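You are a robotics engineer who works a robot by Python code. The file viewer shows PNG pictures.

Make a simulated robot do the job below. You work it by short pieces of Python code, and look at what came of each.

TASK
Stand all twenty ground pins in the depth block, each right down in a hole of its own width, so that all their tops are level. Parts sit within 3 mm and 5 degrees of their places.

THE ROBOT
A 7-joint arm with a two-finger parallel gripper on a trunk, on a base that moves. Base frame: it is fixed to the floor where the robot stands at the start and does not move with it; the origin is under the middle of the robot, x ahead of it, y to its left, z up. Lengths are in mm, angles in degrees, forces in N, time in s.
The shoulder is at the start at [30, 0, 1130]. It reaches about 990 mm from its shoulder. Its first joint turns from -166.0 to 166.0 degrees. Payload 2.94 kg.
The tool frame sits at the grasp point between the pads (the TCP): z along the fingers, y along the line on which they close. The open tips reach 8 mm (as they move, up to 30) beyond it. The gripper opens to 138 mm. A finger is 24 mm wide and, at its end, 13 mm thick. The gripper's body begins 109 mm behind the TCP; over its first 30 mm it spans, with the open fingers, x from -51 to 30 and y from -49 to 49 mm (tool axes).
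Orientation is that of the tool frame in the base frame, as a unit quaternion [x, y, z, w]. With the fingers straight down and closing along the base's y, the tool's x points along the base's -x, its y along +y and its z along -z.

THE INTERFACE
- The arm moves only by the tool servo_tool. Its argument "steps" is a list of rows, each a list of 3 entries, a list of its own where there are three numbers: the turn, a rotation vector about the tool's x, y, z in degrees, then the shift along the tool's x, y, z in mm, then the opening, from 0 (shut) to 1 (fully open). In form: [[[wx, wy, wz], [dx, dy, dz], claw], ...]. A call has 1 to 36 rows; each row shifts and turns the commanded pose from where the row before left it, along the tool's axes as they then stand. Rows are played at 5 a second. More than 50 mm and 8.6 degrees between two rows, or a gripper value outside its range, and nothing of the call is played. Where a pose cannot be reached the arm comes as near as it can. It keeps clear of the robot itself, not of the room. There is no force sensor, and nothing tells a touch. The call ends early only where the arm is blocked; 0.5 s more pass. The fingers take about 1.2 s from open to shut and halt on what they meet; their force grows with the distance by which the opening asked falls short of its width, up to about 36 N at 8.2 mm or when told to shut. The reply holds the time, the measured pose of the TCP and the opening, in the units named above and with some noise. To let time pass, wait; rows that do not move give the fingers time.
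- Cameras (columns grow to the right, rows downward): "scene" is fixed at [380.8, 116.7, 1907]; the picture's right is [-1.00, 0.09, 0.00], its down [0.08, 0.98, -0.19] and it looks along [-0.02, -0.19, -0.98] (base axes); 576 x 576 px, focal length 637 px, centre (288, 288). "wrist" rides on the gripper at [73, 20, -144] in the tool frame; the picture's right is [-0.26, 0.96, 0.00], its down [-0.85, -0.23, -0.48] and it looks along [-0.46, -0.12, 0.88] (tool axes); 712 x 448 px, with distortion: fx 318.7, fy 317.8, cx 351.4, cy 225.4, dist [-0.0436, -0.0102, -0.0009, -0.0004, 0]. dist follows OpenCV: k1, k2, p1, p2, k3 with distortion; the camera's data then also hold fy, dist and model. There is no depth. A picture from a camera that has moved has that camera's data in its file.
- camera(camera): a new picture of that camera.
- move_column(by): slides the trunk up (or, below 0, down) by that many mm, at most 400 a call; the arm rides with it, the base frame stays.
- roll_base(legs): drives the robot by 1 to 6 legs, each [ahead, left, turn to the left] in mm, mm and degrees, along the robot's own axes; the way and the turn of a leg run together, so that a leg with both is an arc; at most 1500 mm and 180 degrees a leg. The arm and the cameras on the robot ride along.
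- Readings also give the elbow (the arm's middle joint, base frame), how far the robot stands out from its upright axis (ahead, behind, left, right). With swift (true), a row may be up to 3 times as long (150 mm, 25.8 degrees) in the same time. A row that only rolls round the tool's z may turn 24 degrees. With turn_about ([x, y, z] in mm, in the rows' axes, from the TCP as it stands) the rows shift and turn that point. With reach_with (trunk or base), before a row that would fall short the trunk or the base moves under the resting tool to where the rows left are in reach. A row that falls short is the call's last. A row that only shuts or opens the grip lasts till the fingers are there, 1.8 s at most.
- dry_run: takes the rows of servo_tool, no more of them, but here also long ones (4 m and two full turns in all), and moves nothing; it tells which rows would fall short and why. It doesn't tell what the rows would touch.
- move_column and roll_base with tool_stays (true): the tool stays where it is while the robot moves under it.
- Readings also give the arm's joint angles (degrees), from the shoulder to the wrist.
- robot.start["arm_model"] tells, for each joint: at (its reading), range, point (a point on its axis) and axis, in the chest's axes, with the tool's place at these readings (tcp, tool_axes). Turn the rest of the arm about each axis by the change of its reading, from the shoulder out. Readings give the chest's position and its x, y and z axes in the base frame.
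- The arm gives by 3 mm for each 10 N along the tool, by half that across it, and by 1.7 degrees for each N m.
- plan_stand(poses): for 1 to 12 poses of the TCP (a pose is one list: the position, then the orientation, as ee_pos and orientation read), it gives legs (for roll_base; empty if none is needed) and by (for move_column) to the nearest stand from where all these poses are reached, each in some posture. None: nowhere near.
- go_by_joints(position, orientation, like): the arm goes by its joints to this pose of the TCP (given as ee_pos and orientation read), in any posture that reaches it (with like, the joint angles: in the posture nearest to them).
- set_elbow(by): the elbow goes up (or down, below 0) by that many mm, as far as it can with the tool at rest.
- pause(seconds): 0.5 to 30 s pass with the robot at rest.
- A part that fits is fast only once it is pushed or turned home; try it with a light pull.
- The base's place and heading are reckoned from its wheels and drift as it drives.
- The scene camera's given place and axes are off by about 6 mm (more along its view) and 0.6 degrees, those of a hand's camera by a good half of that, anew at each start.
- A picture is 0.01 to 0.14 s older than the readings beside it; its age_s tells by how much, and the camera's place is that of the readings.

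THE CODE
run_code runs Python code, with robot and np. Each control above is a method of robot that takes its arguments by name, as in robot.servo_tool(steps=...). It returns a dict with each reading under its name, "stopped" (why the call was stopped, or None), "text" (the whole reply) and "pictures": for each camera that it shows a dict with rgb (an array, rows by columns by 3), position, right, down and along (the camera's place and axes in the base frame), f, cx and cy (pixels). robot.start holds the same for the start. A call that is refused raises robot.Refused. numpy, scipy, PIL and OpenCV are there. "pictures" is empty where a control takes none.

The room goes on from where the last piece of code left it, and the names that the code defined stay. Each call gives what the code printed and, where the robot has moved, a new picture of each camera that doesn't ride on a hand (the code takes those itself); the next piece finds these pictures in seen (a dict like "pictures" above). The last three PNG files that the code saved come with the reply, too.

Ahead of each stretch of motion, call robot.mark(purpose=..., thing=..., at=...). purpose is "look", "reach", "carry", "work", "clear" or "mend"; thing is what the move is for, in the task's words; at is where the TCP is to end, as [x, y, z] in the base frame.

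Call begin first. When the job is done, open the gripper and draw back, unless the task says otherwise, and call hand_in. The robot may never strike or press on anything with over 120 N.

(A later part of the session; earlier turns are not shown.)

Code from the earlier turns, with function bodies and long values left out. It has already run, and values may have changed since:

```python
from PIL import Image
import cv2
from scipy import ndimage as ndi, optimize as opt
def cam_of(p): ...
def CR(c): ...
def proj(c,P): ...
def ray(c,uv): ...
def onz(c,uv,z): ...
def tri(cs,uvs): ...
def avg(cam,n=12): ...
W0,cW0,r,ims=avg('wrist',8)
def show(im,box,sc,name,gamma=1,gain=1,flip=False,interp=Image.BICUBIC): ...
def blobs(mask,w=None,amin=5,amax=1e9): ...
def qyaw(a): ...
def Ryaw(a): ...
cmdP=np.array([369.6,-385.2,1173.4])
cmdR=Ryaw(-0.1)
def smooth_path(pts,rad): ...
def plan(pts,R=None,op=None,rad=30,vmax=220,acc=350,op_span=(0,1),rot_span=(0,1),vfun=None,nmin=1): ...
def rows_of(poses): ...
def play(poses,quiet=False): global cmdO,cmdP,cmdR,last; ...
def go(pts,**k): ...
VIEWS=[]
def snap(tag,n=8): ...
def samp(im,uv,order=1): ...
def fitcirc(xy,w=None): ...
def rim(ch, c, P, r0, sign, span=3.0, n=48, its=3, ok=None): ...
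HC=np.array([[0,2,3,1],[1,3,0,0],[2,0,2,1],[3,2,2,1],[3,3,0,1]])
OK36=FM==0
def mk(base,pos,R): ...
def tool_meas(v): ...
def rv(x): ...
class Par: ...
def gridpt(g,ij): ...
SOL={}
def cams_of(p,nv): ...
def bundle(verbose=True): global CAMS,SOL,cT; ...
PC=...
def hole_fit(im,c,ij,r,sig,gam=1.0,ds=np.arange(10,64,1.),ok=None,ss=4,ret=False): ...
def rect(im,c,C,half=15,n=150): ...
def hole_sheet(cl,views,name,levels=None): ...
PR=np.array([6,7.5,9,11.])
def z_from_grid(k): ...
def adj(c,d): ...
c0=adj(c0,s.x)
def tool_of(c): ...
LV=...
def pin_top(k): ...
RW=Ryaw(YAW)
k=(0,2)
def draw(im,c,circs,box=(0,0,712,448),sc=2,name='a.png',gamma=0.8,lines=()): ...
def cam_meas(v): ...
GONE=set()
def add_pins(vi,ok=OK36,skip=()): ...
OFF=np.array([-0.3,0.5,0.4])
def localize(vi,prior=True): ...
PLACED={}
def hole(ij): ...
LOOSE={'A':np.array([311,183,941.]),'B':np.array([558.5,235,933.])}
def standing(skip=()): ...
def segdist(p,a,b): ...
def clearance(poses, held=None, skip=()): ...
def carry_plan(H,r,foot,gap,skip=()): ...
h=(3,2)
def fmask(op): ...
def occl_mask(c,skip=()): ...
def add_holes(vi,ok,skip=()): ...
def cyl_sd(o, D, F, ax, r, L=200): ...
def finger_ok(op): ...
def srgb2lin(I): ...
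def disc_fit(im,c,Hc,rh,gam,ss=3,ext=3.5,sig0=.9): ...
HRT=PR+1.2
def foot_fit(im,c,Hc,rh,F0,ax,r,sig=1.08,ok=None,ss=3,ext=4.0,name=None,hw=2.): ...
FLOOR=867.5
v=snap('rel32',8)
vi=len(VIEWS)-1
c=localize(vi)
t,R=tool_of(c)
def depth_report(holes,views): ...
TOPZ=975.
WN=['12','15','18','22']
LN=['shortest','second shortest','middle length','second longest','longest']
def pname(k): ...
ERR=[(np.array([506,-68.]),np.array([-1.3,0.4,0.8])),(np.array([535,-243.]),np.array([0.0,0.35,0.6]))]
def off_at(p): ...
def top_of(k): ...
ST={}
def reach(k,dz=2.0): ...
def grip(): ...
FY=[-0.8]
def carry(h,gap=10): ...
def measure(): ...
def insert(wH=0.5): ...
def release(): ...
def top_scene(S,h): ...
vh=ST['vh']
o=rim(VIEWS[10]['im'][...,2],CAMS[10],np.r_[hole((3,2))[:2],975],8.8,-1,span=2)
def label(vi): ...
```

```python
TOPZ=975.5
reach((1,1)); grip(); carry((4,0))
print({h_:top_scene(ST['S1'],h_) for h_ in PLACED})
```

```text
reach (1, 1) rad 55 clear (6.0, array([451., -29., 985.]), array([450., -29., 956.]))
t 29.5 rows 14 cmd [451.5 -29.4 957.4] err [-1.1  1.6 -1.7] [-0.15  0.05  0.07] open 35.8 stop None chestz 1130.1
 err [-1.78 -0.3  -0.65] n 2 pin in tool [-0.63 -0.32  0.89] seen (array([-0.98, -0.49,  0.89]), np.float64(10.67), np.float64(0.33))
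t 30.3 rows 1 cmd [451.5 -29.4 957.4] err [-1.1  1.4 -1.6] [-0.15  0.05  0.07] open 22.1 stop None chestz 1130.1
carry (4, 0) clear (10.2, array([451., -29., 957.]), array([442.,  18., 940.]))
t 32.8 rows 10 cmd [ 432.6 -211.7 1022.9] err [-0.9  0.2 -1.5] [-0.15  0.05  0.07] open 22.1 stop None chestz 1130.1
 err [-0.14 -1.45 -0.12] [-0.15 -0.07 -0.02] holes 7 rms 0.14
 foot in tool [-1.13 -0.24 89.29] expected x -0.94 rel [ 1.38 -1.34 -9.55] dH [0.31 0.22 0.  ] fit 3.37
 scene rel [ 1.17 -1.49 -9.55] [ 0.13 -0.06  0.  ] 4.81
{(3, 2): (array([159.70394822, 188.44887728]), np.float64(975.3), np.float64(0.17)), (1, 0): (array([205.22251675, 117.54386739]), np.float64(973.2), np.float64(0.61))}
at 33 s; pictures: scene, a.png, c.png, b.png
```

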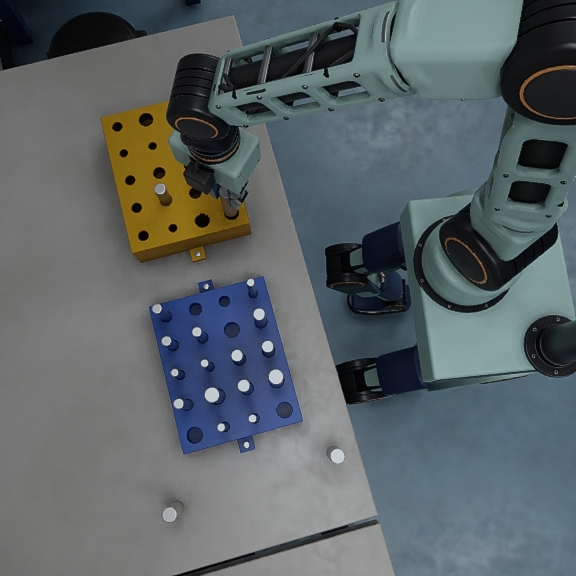

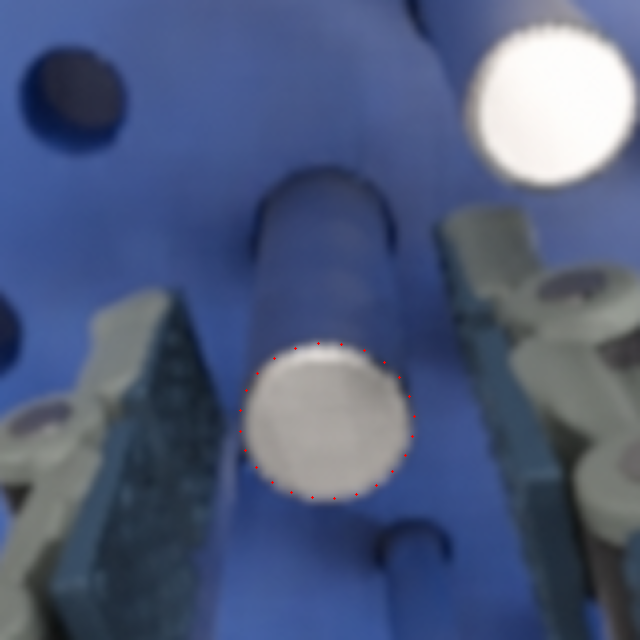

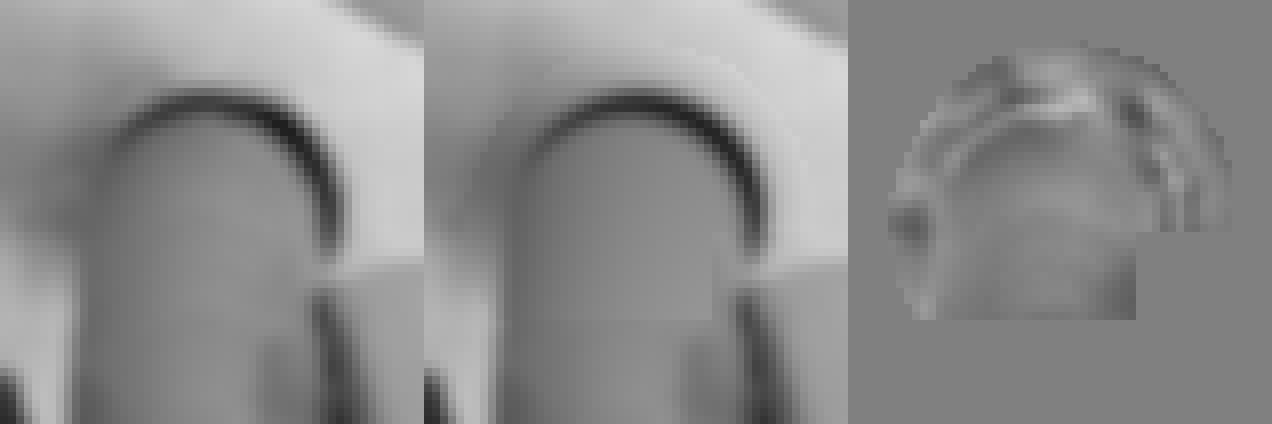

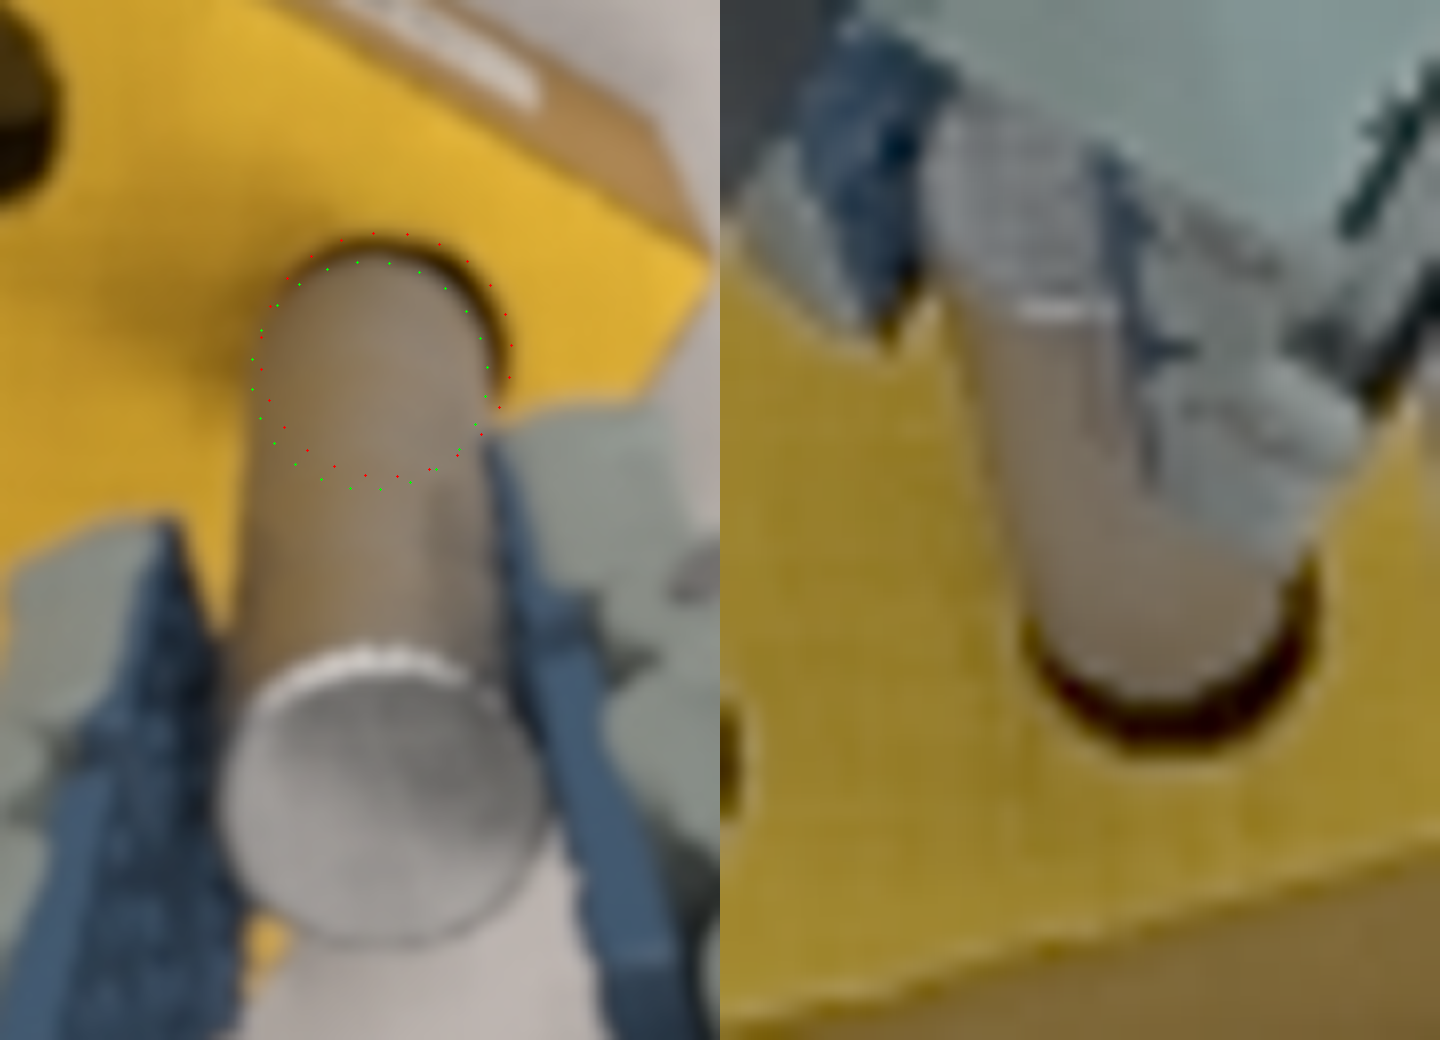

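```python
insert(0.7); release()
reach((2,1)); grip(); carry((2,2))
```

```text
insert corr [-0.37  1.81  0.  ] [ 1.5  5.  10.6 21.3 31.9 42.6 45.6]
t 34.4 rows 7 cmd [ 432.3 -209.9  977.2] err [-0.9 -0.3 -0.5] [-0.66 -0.21  0.17] open 22.1 stop None chestz 1130.3
 err [-0.3  -0.93  0.49] hole in tool [-0.74 -0.29 53.82] top moved px -0.08
t 35.0 rows 1 cmd [ 432.3 -209.9  977.2] err [ 0.1  0.6 -1.1] [ 0.   -0.26  0.17] open 36.0 stop None chestz 1130.3
 released; top offset at z975 (tool x,y) (array([ 0.01, -0.63]), np.float64(10.55), np.float64(0.43))
reach (2, 1) rad 55 clear (4.9, array([ 432., -208., 1008.]), array([ 433., -211.,  976.]))
t 37.9 rows 12 cmd [443.6  17.9 942. ] err [-2.6 -1.6 -0.6] [-0.15  0.05  0.17] open 36.0 stop None chestz 1130.0
 err [-1.7  -1.2  -0.35] n 3 pin in tool [-1.09  0.33  1.74] seen (array([-1.48,  0.12,  1.74]), np.float64(8.68), np.float64(0.28))
t 38.6 rows 1 cmd [443.6  17.9 942. ] err [-1.9  0.7 -1.2] [-0.05  0.1   0.17] open 18.0 stop None chestz 1130.0
carry (2, 2) clear (8.9, array([ 534., -264., 1059.]), array([ 535., -242.,  976.]))
t 42.0 rows 15 cmd [ 542.7 -290.4 1007.7] err [-1.7  0.  -0.2] [-0.15  0.05  0.17] open 18.0 stop None chestz 1129.6
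 err [-0.94 -0.06 -0.56] [-0.15 -0.04  0.04] holes 10 rms 0.11
 foot in tool [-0.92 -0.5  74.14] expected x -1.36 rel [ 1.43  0.3  -9.07] dH [0.3  0.13 0.  ] fit 3.09
 scene rel [ 1.29 -0.15 -9.07] [0.07 0.09 0.  ] 5.26
at 42 s; pictures: scene, a.png, c.png, b.png
```

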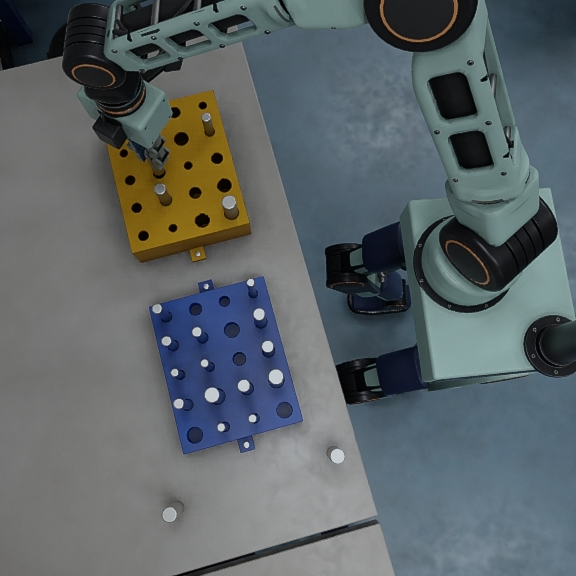

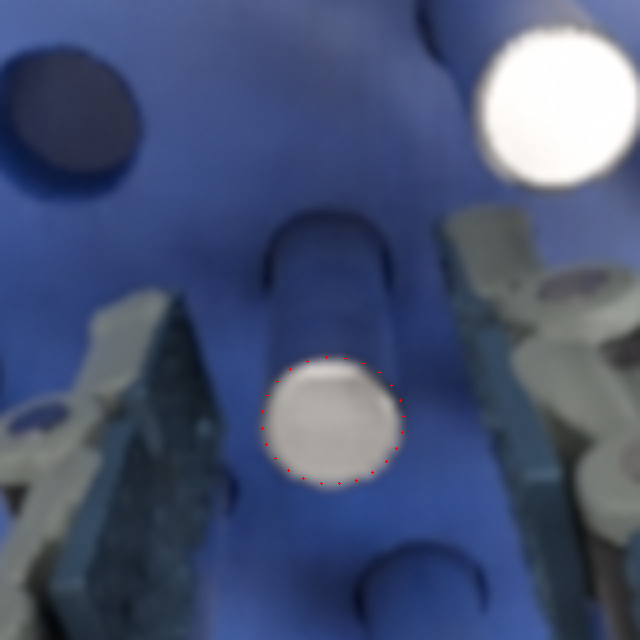

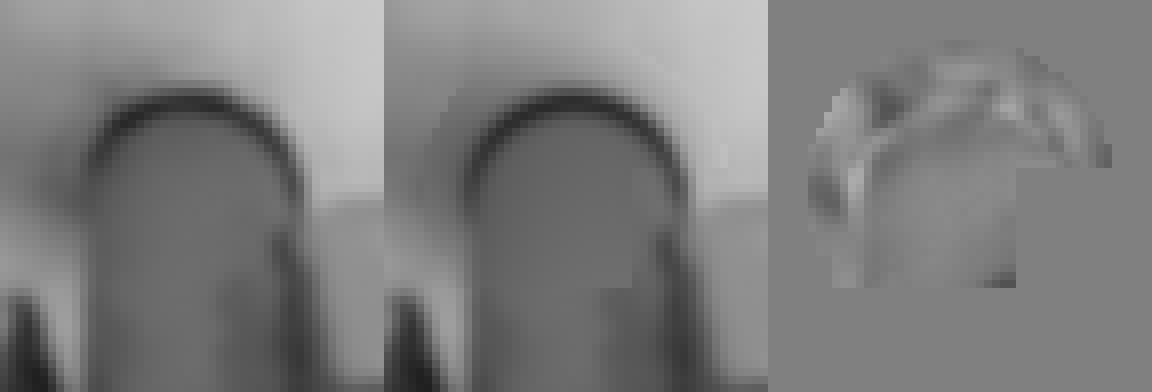

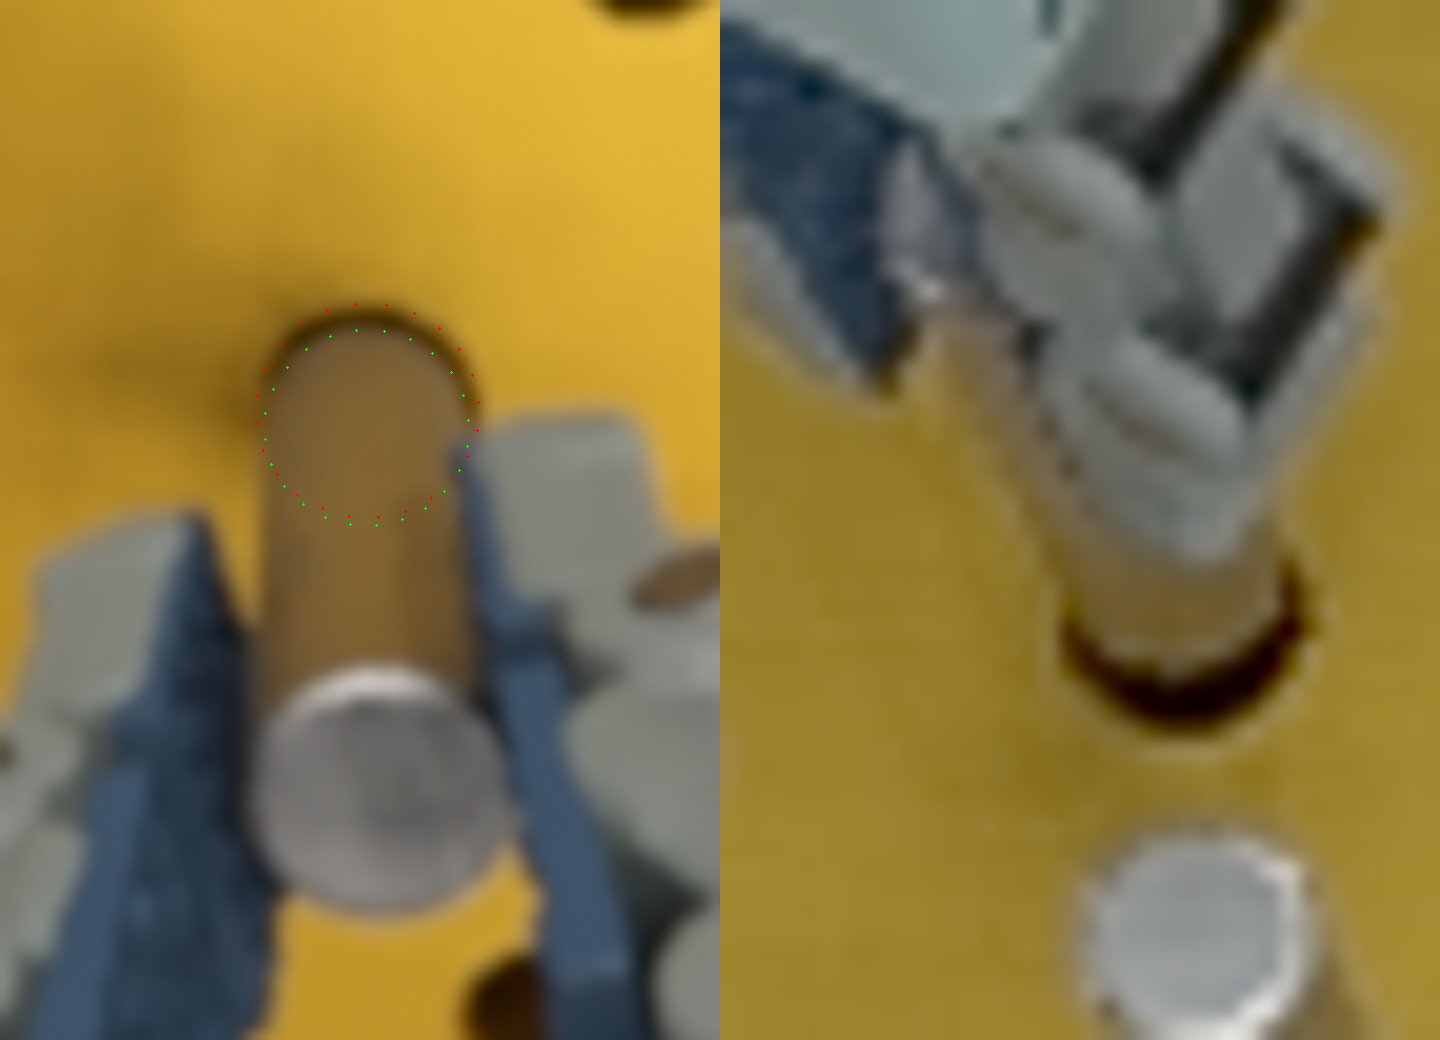

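```python
insert(0.6); release()
def hole_profile(vj,hh):
    v=VIEWS[vj]; c=CAMS[vj]; C=hole(hh); r=HRT[HC[hh]]
    cp=c['position']; dr=(cp-C)[:2]; dist=np.linalg.norm(dr); dr/=dist; tn=np.array([-dr[1],dr[0]]); Hc=cp[2]-C[2]
    ds=np.arange(5,75,.5); f=Hc/(Hc+ds); out=[]
    th=np.radians(np.linspace(-25,25,11))
    X=(dr*dist)[None,None]*(1-f)[:,None,None]+r*f[:,None,None]*(-np.cos(th)[None,:,None]*dr+np.sin(th)[None,:,None]*tn)
    ins=np.linalg.norm(X,axis=-1).max(1)<r-1.2
    uv=proj(c,C+np.concatenate([X,0*X[...,:1]],-1))
    if uv.min()<0 or uv[...,0].max()>711: return None
    p=samp(v['im'][...,:2].mean(2),uv,3).mean(1)
    return ds[ins],p[ins],np.degrees(np.arctan(dist/Hc))
def sheet(pairs,name,per=6,sz=240,mx=80):
    tiles=[]
    for vj,hh in pairs:
        v=VIEWS[vj]; c=CAMS[vj]; C=hole(hh); r=HRT[HC[hh]]
        cp=c['position']; dr=(cp-C)[:2]; dist=np.linalg.norm(dr); dr/=dist; tn=np.array([dr[1],-dr[0]]); Hc=cp[2]-C[2]
        g=np.linspace(-1.15*r,1.15*r,sz); X,Y=np.meshgrid(g,g); Q=X[...,None]*tn+Y[...,None]*dr
        a=samp(v['im'][...,:2].mean(2),proj(c,C+np.concatenate([Q,0*Q[...,:1]],-1)),3)
        inn=a[np.hypot(X,Y)<r-2.2]; lo,hi=inn.min()-1,inn.max()+2
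        a=(np.clip((a-lo)/(hi-lo),0,1)*255).astype(np.uint8); a=np.ascontiguousarray(np.stack([a]*3,-1))
        for n,d in enumerate((22.5,30.5,38.5,46.5,54.5)):
            f=Hc/(Hc+d); y=int(sz/2+(dist*(1-f)-r*f)/(1.15*r)*sz/2); cv2.line(a,(sz//2-8,y),(sz//2+8,y),(255,0,0),1); cv2.putText(a,str(n),(sz//2+10+8*(n%2),y+3),0,.33,(255,0,0),1)
        cv2.putText(a,'h%d%d v%d %ddeg %d-%d'%(*hh,vj,np.degrees(np.arctan(dist/Hc)),lo,hi),(2,12),0,.45,(0,0,255),1); tiles.append(a)
    while len(tiles)%per: tiles.append(tiles[0]*0)
    Image.fromarray(np.vstack([np.hstack(tiles[i:i+per]) for i in range(0,len(tiles),per)])).save(name)
def good_views(hh,amin=7,amax=24):
    out=[]
    for vj,v in enumerate(VIEWS):
        if vj not in CAMS: continue
        c=CAMS[vj]; C=hole(hh); d=c['position']-C; a=np.degrees(np.arctan(np.hypot(d[0],d[1])/d[2])); u=proj(c,C)
        if not(amin<a<amax and 10<u[0]<700 and 6<u[1]<440): continue
        if v['tag'].startswith('down') or v['tag'].startswith('in') or v['tag'].endswith('%d%d'%hh) : continue
        if not v.get('ok',OK36)[int(u[1]),int(u[0])]: continue
        out.append((vj,hh))
    return out
sheet(sum([good_views(hh) for hh in [(0,0),(1,2),(1,3),(2,1),(4,2)]],[]),'a.png')
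sheet(sum([good_views(hh) for hh in [(0,1),(2,0),(3,1),(3,0),(4,1)]],[]),'b.png')
sheet(sum([good_views(hh) for hh in [(0,3),(2,3),(3,3),(4,3)]],[]),'c.png')
```

```text
insert corr [0.96 0.91 0.  ] [ 1.5  4.6 10.1 18.1 26.2 29.2]
t 43.6 rows 6 cmd [ 543.7 -289.5  978.5] err [ 0.6 -0.9 -1.6] [-0.11  0.2   0.17] open 18.0 stop None chestz 1130.4
 err [-0.39 -0.23  0.37] hole in tool [-5.900e-01  3.000e-02  5.497e+01] top moved px 0.03
t 44.2 rows 1 cmd [ 543.7 -289.5  978.5] err [ 0.7 -1.  -1.6] [-0.05  0.1   0.02] open 36.2 stop None chestz 1130.4
 released; top offset at z975 (tool x,y) (array([-0.15, -0.29]), np.float64(8.88), np.float64(0.33))
at 44 s; pictures: scene, a.png, b.png, c.png
```

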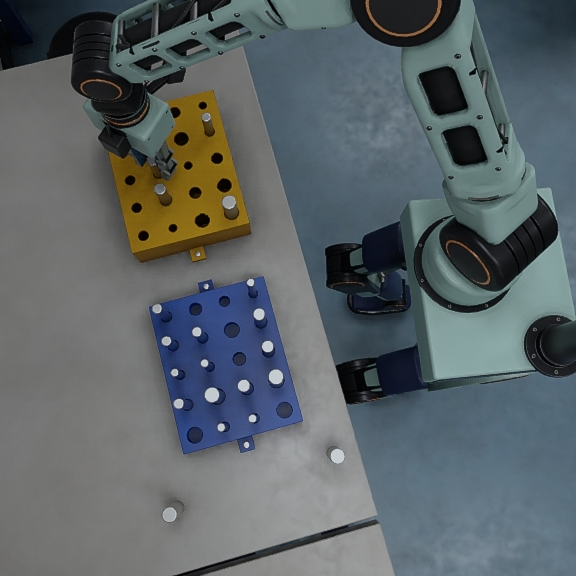

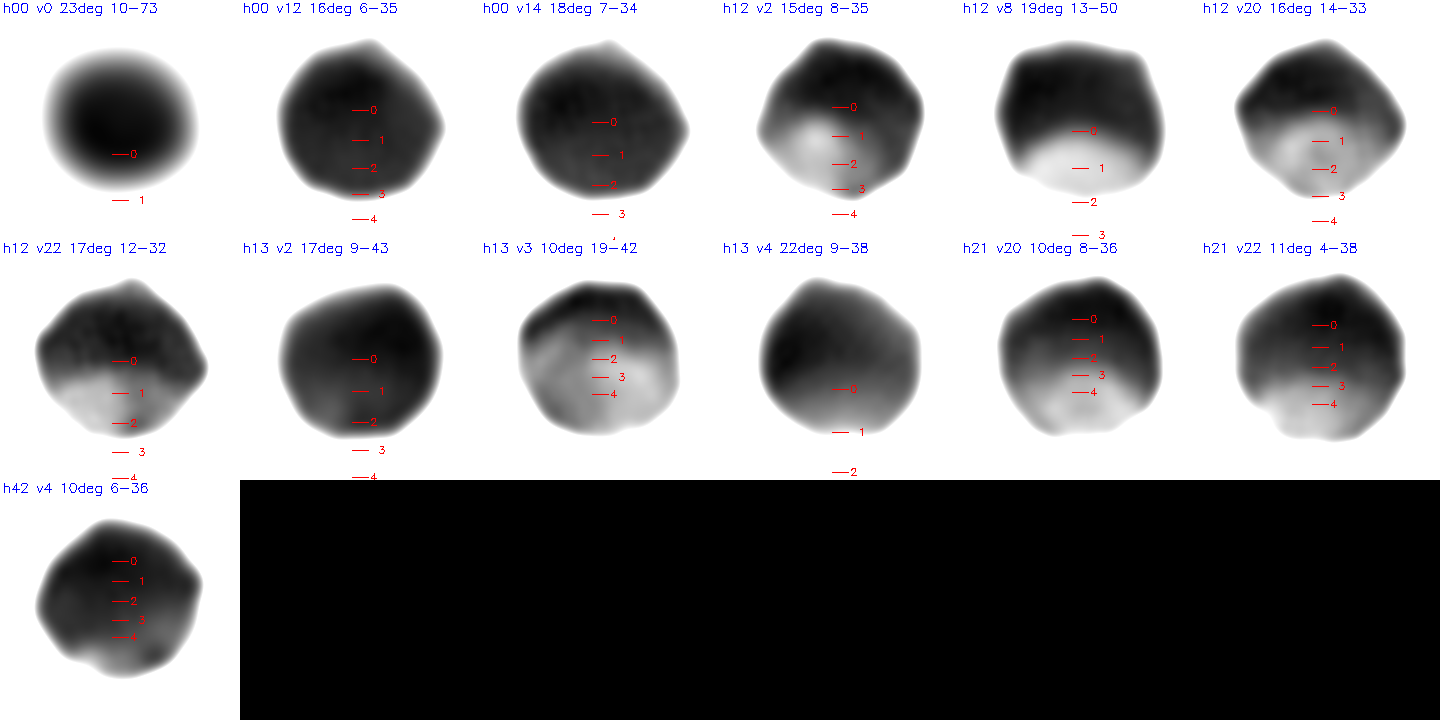

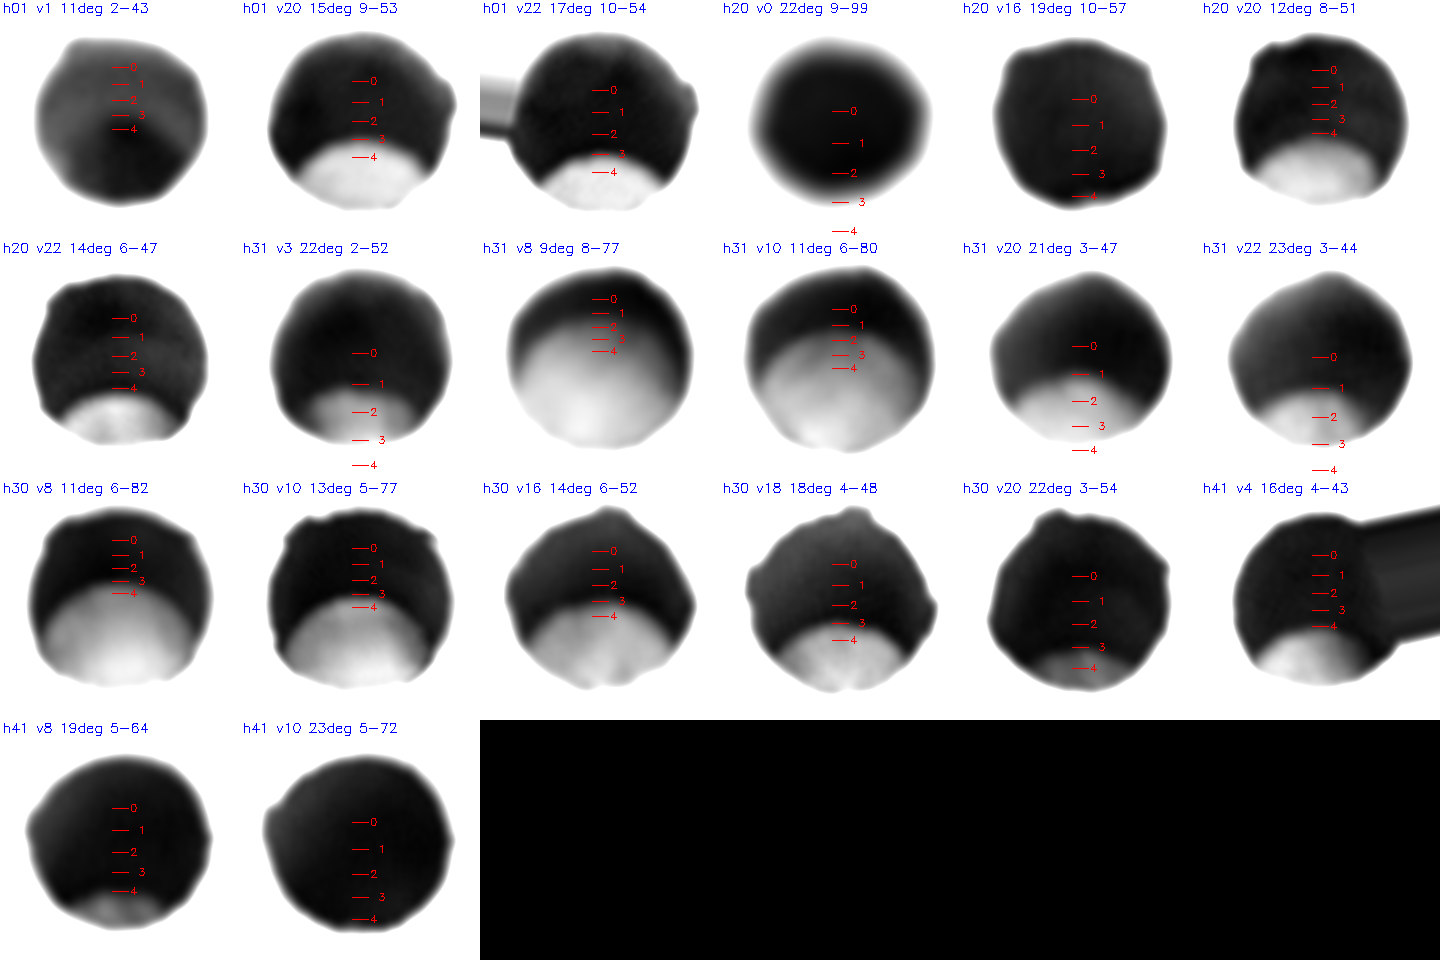

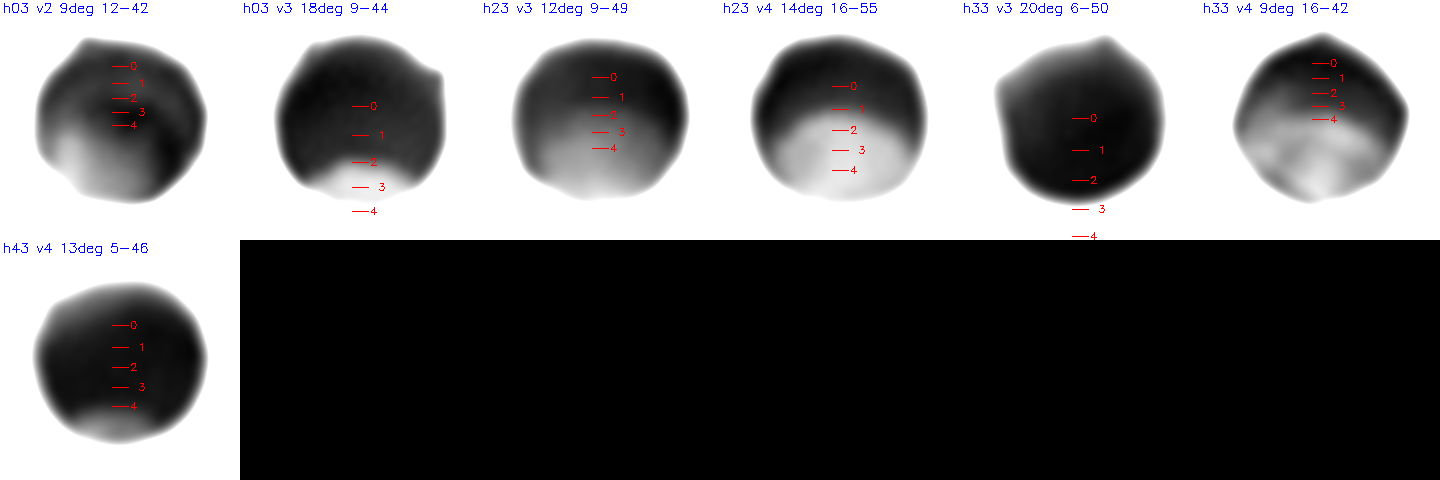

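```python
reach((1,3)); grip(); carry((2,3))
```

```text
reach (1, 3) rad 55 clear (8.2, array([ 544., -287., 1009.]), array([ 544., -289.,  976.]))
t 47.2 rows 13 cmd [545.9 -13.1 949.7] err [-1.4  0.8 -0.6] [-0.05  0.1   0.02] open 36.2 stop None chestz 1129.2
 err [-2.15 -0.07 -0.15] n 3 pin in tool [-0.5  -0.79  1.68] seen (array([-0.12, -0.83,  1.68]), np.float64(6.66), np.float64(0.23))
t 47.9 rows 1 cmd [545.9 -13.1 949.7] err [-1.6  0.7 -0.6] [-0.05  0.1   0.02] open 15.3 stop None chestz 1129.2
carry (2, 3) clear (9.2, array([ 551.,  -42., 1055.]), array([553., -60., 964.]))
t 50.9 rows 13 cmd [ 590.8 -281.5 1016. ] err [-1.2 -0.4 -1.9] [0.1  0.05 0.17] open 15.3 stop None chestz 1129.0
 err [-0.66 -0.32 -0.63] [ 0.03 -0.09  0.09] holes 6 rms 0.09
 foot in tool [-1.03 -1.21 82.08] expected x -0.51 rel [-0.04 -1.01 -9.39] dH [0.22 0.17 0.  ] fit 2.65
 scene rel [ 0.47 -1.06 -9.39] [0.18 0.01 0.  ] 3.48
at 51 s; pictures: scene, a.png, c.png, b.png
```

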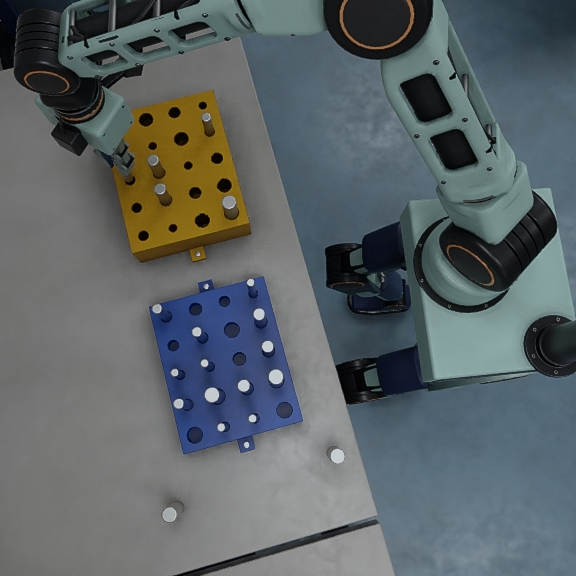

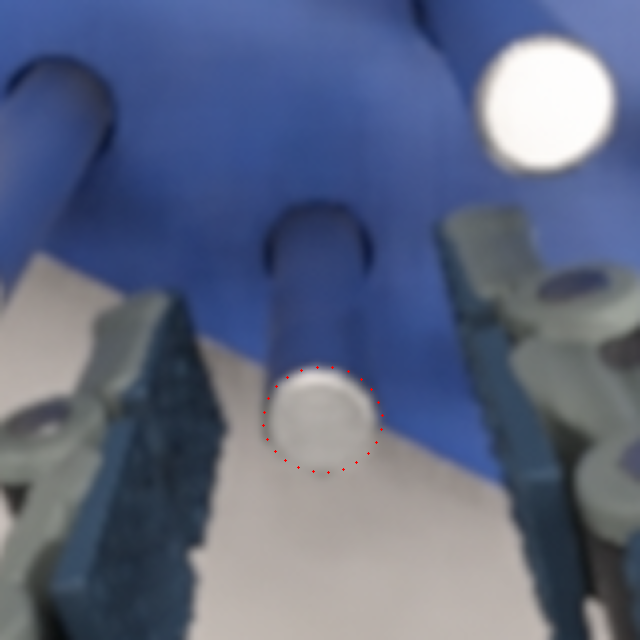

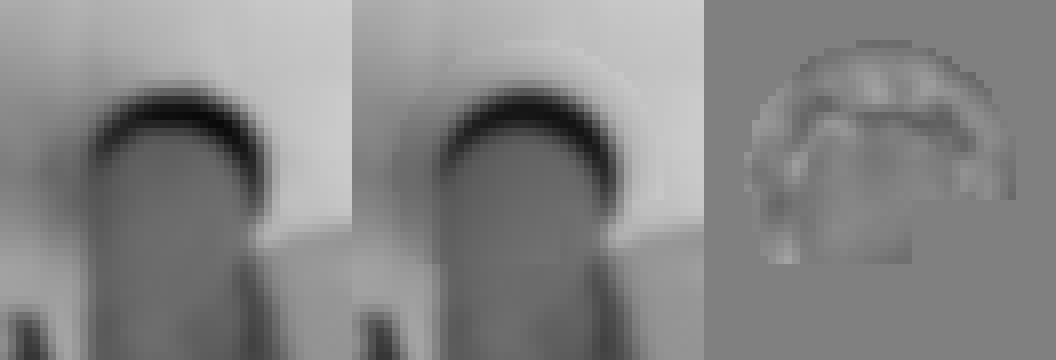

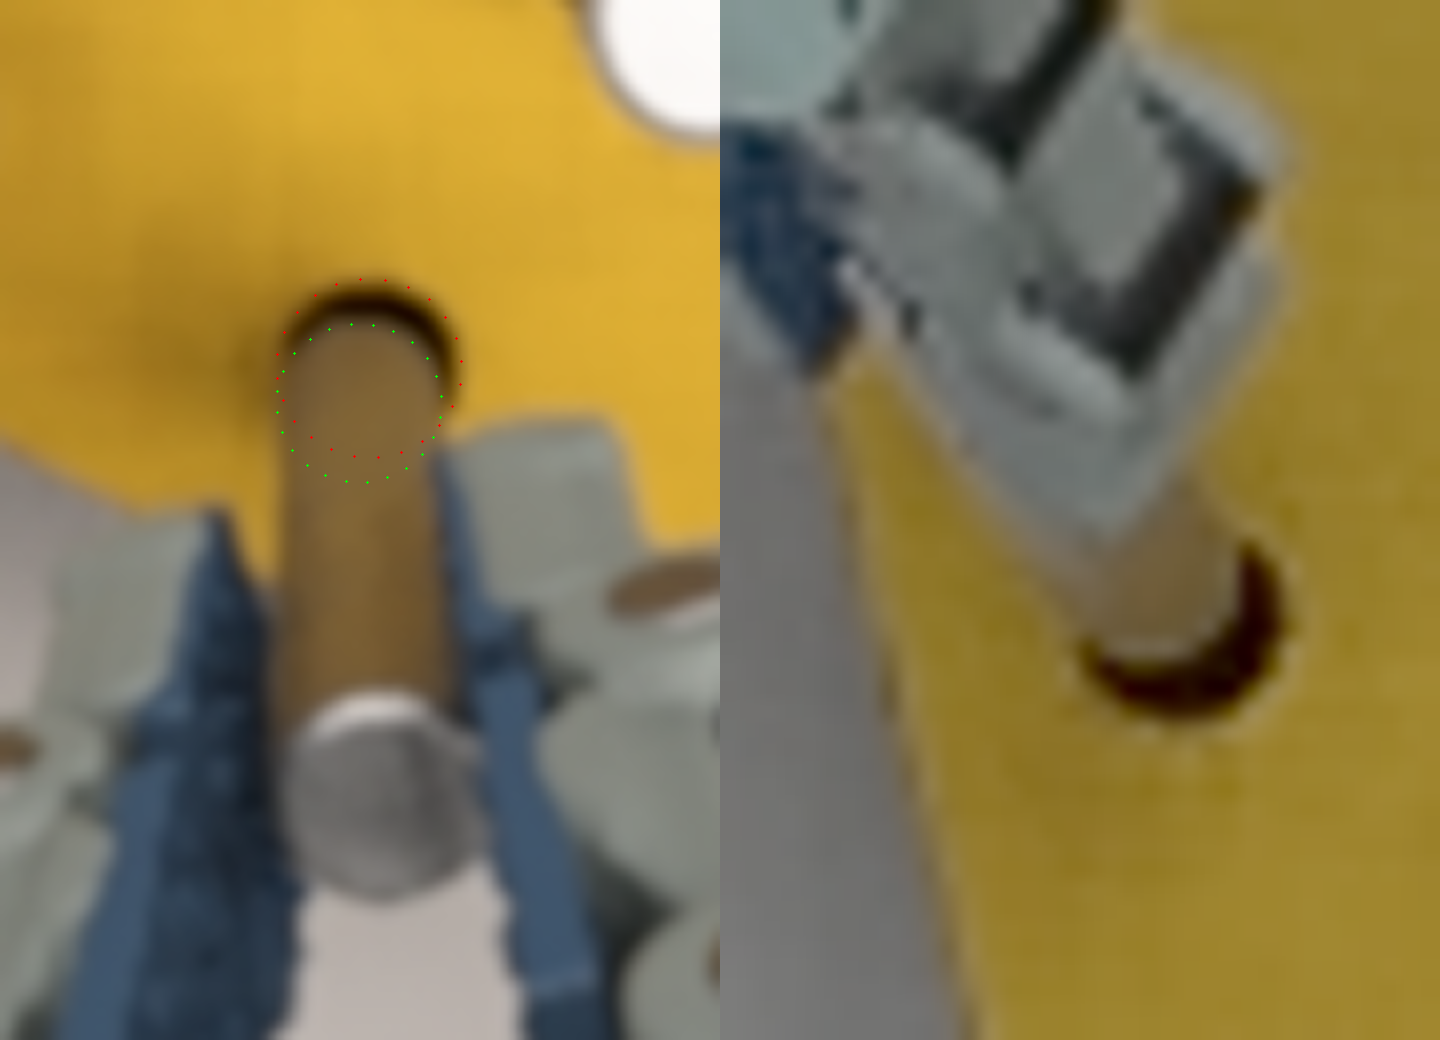

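```python
def insert(wH=0.6,extra=(0,0)):
    k=ST['k']; h=ST['h']; H=hole(h); Rh=ST['Rh']
    Ht=H+wH*(ST['Hh']-H); corr=Ht-ST['F']+Rh.apply([extra[0],extra[1],0]); corr[2]=0
    assert np.linalg.norm(corr)<4
    FY.append(ST['ft'][1])
    up=Rh.apply(np.array([ST['q'][0],0,ST['q'][2]])-ST['ft']); slope=np.r_[up[:2]/up[2],0]
    gap=ST['F'][2]-H[2]; tot=ST['th'][2]-ST['q'][2]-(TOPZ+0.7)
    P0=cmdP.copy(); dzs=[1.5,min(5,gap-4.5),gap+1]
    rest=tot-dzs[-1]; n=int(np.ceil((rest-3)/14))
    dzs+=list(dzs[-1]+(rest-3)*np.arange(1,n+1)/n)+[tot]
    print('insert corr',corr.round(2),'tilt',np.degrees(slope).round(2),np.round(dzs,1))
    r=play([(P0+corr+[0,0,-dz]-slope*max(dz-gap,0)/2,cmdR,0.) for dz in dzs])
    v=snap('down%d%d'%h,6); vi=len(VIEWS)-1
    add_holes(vi,fmask(2*PR[PC[k]]),skip=[h]); c=localize(vi); t,R=tool_of(c); CAMS[vi]=c
    def topv(im):
        p=ndi.gaussian_filter1d(im[185:225,347:357,2].mean(1),.5); g=np.gradient(p); i=g.argmax(); w=np.clip(g-.5*g[i],0,None); w[abs(np.arange(len(g))-i)>3]=0; return 185+(w*np.arange(len(g))).sum()/w.sum()
    sl=topv(v['im'])-topv(VIEWS[ST['vh']]['im'])
    print(' err',(t-cmdP).round(2),'hole in tool',R.inv().apply(H-t).round(2),'top moved px',round(sl,2))
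    if abs(sl)>2.5 or (t-cmdP)[2]>2.6:
        draw(v['im'],c,[],box=(280,115,420,265),sc=7,name='a.png'); raise RuntimeError('check the pin')
def grip():
    k=ST['k']; q=ST['q'].copy(); R=ST['R']
    if ST['seen_ok'] and np.linalg.norm(ST['q2']-q)<1.5: q=(q+ST['q2'])/2
    assert np.hypot(q[0],q[1])<3.5,q
    d=np.zeros(3)
    if abs(q[1])>0.7: d=R.apply([0,q[1],0]); d[2]=0
    if d.any(): r=play([(cmdP+d,cmdR,30.),(cmdP+d,cmdR,0.)])
    else: r=play([(cmdP,cmdR,0.)])
    assert abs(r['opening']-2*PR[PC[k]])<1.2,r['opening']
    GONE.add(k); ST['q']=q
    ST['foot']=ST['t'][2]-(FLOOR if k not in LOOSE else top_of(k)[2]-(939.9+8*LV[k]-FLOOR))
    vert=R.inv().apply([0,0,-1]); ST['fx']=q[0]+vert[0]*(ST['foot']-q[2])
insert(extra=(-0.15,0)); release()
reach((0,3)); grip(); carry((3,3))
```

```text
insert corr [-0.84  0.61  0.  ] tilt [-1.09  0.05  0.  ] [ 1.5  4.9 10.4 22.4 34.5 37.5]
t 52.4 rows 6 cmd [ 590.3 -280.9  978.5] err [-0.2  0.5 -0.9] [-0.11  0.2   0.17] open 15.3 stop None chestz 1129.0
 err [-0.13 -0.27  0.24] hole in tool [-0.52 -0.53 54.85] top moved px -0.02
t 53.2 rows 1 cmd [ 590.3 -280.9  978.5] err [ 0.4  2.1 -0.7] [0.05 0.15 0.17] open 36.1 stop None chestz 1129.0
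 released; top offset at z975 (tool x,y) (array([0.6 , 0.05]), np.float64(6.8), np.float64(0.28))
reach (0, 3) rad 55 clear (8.7, array([ 590., -278., 1011.]), array([ 591., -281.,  976.]))
t 55.8 rows 11 cmd [554.2 -60.4 965.7] err [-1.4  1.6 -1.9] [0.05 0.15 0.17] open 36.1 stop None chestz 1129.6
 err [-1.51  0.31 -0.6 ] n 3 pin in tool [ 0.23 -0.27  1.24] seen (array([ 0.97, -0.52,  1.24]), np.float64(6.43), np.float64(0.18))
t 56.6 rows 1 cmd [554.2 -60.4 965.7] err [-1.4  1.4 -1.8] [0.05 0.15 0.17] open 15.3 stop None chestz 1129.6
carry (3, 3) clear (27.9, array([ 583., -233., 1032.]), array([ 535., -242.,  976.]))
t 59.1 rows 10 cmd [ 583.  -233.4 1031.6] err [ 0.2  0.6 -0.9] [0.05 0.15 0.17] open 15.3 stop None chestz 1129.6
 err [-0.09  0.08  0.46] [-0.    0.04  0.08] holes 6 rms 0.1
 foot in tool [-0.36 -0.98 97.64] expected x 0.29 rel [ -0.78  -0.49 -10.54] dH [0.3  0.02 0.  ] fit 2.88
 scene rel [ -1.14  -0.39 -10.54] [0.18 0.02 0.  ] 3.2
at 59 s; pictures: scene, a.png, c.png, b.png
```

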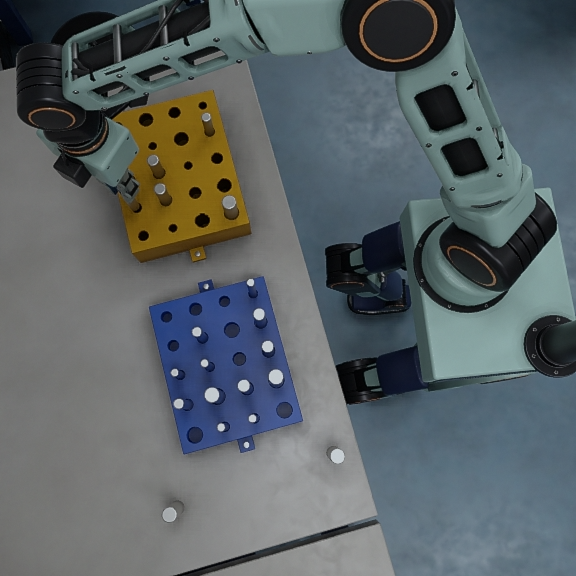

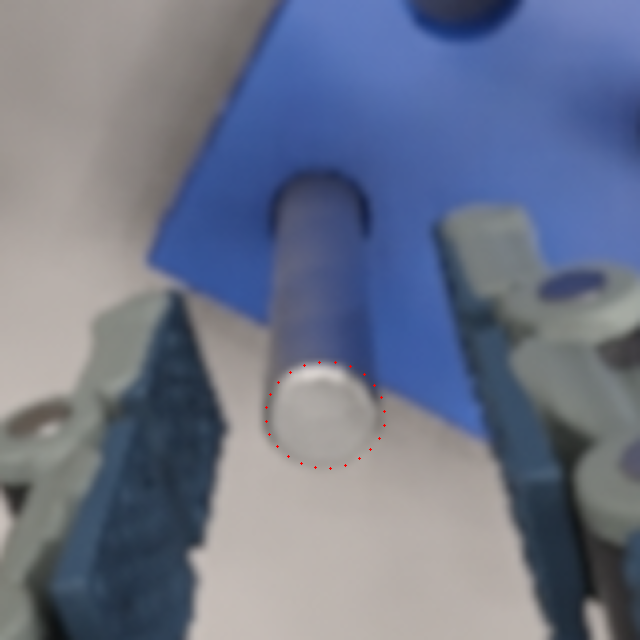

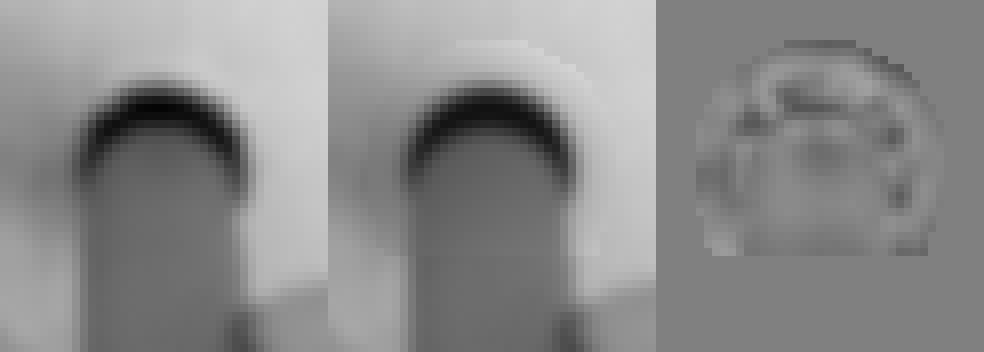

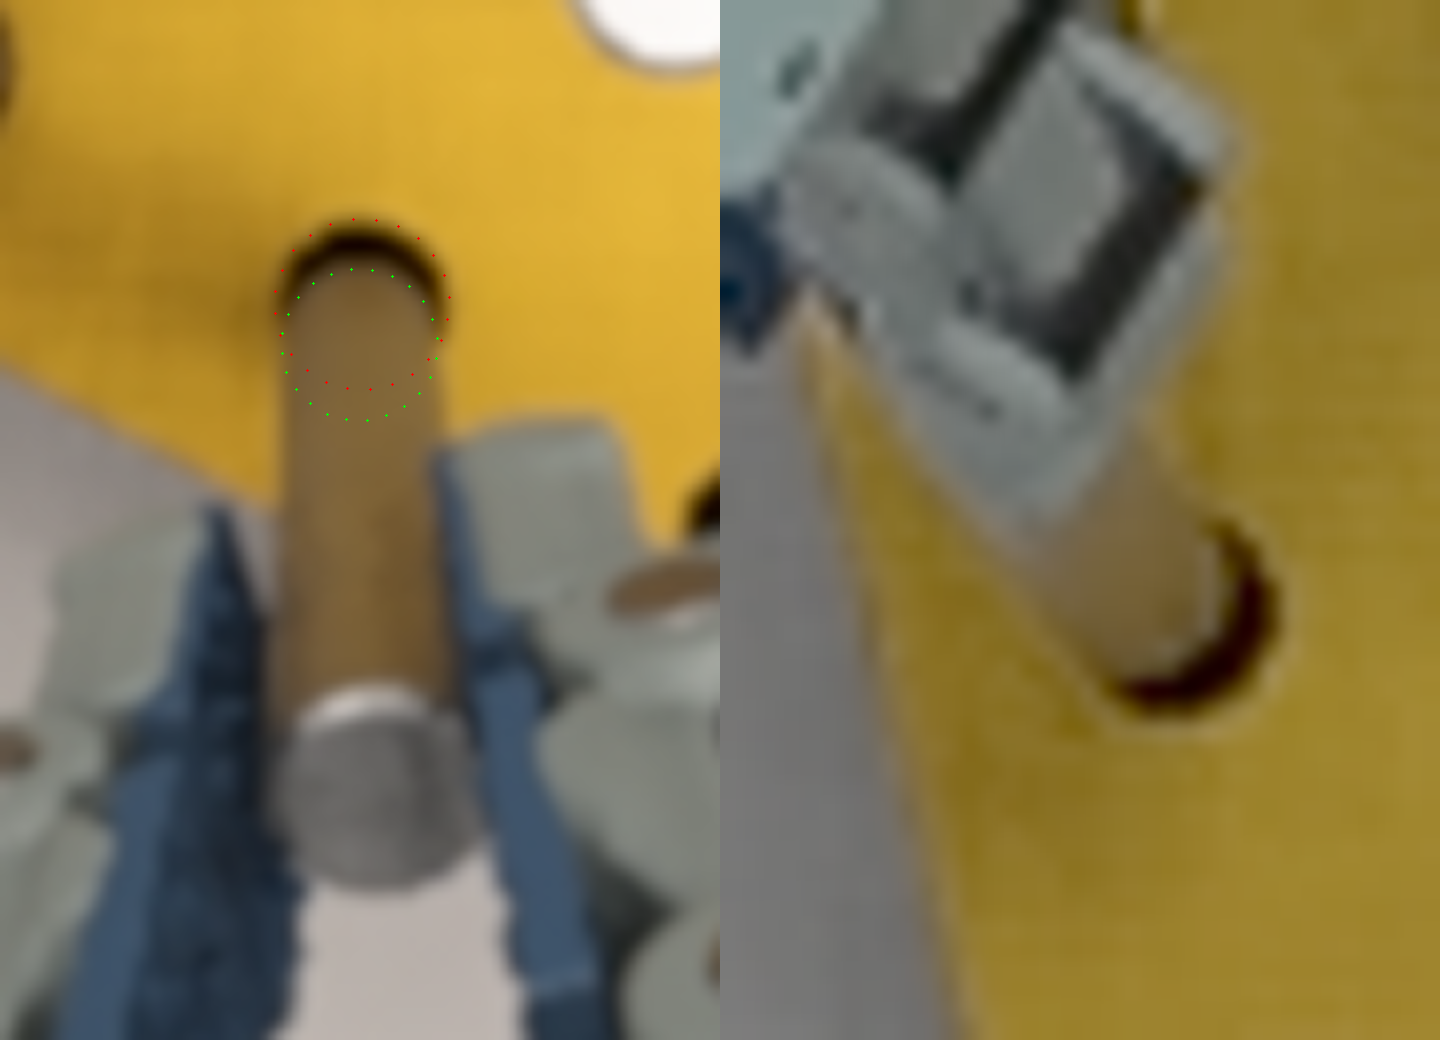

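```python
ST['q'][0]=0.1
insert(extra=(0.1,0)); release()
_reach=reach
def reach(k,dz=2.0):
    _reach(k,dz)
    v=VIEWS[ST['vpre']]; o=rim(v['im'][...,:2].mean(2),v['cl'],top_of(k),PR[PC[k]]-.2,-1,span=2)
    ST['seen_ok']=o is not None and o[2]<0.45 and abs(o[1]-PR[PC[k]]+.25)<0.35
reach((1,2)); grip(); carry((0,3))
```

```text
insert corr [-1.04 -0.44  0.  ] tilt [-0.59  0.12  0.  ] [ 1.5  5.  11.5 24.9 38.3 51.6 54.6]
t 60.8 rows 7 cmd [ 582.2 -233.9  977. ] err [-0.  -0.7  0.2] [ 0.11 -0.2   0.17] open 15.3 stop None chestz 1129.6
 err [-0.18 -0.05  0.93] hole in tool [-0.31 -0.44 54.02] top moved px -0.07
t 61.6 rows 1 cmd [ 582.2 -233.9  977. ] err [-0.5 -1.  -0.3] [ 0.11 -0.2   0.17] open 36.0 stop None chestz 1129.6
 released; top offset at z975 (tool x,y) (array([ 0.36, -0.12]), np.float64(6.63), np.float64(0.31))
reach (1, 2) rad 55 clear (7.5, array([ 581., -230., 1010.]), array([ 583., -234.,  976.]))
t 64.4 rows 12 cmd [499.  -21.2 958. ] err [-2.  -0.3 -0.1] [ 0.21 -0.15  0.17] open 36.0 stop None chestz 1128.9
 err [-1.7  -1.07  0.16] n 1 pin in tool [-0.87  0.38  2.22] seen (array([-1.12,  0.17,  2.22]), np.float64(7.28), np.float64(0.38))
t 65.1 rows 1 cmd [499.  -21.2 958. ] err [-1.1 -0.3 -0.2] [ 0.11 -0.2   0.17] open 15.1 stop None chestz 1129.0
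carry (0, 3) clear (13.6, array([499., -21., 958.]), array([489.,  26., 956.]))
t 68.7 rows 16 cmd [ 606.7 -376.1 1024.6] err [ 0.3 -0.8 -0.1] [ 0.11 -0.2   0.17] open 15.1 stop None chestz 1129.7
 err [ 0.3  -0.05  0.33] [-0.08 -0.1  -0.01] holes 7 rms 0.17
 foot in tool [-0.74  0.45 90.61] expected x -0.78 rel [ -0.23   0.25 -10.41] dH [0.23 0.07 0.  ] fit 2.98
 scene rel [ -0.79   0.54 -10.41] [-0.02  0.04  0.  ] 3.32
at 69 s; pictures: scene, a.png, c.png, b.png
```

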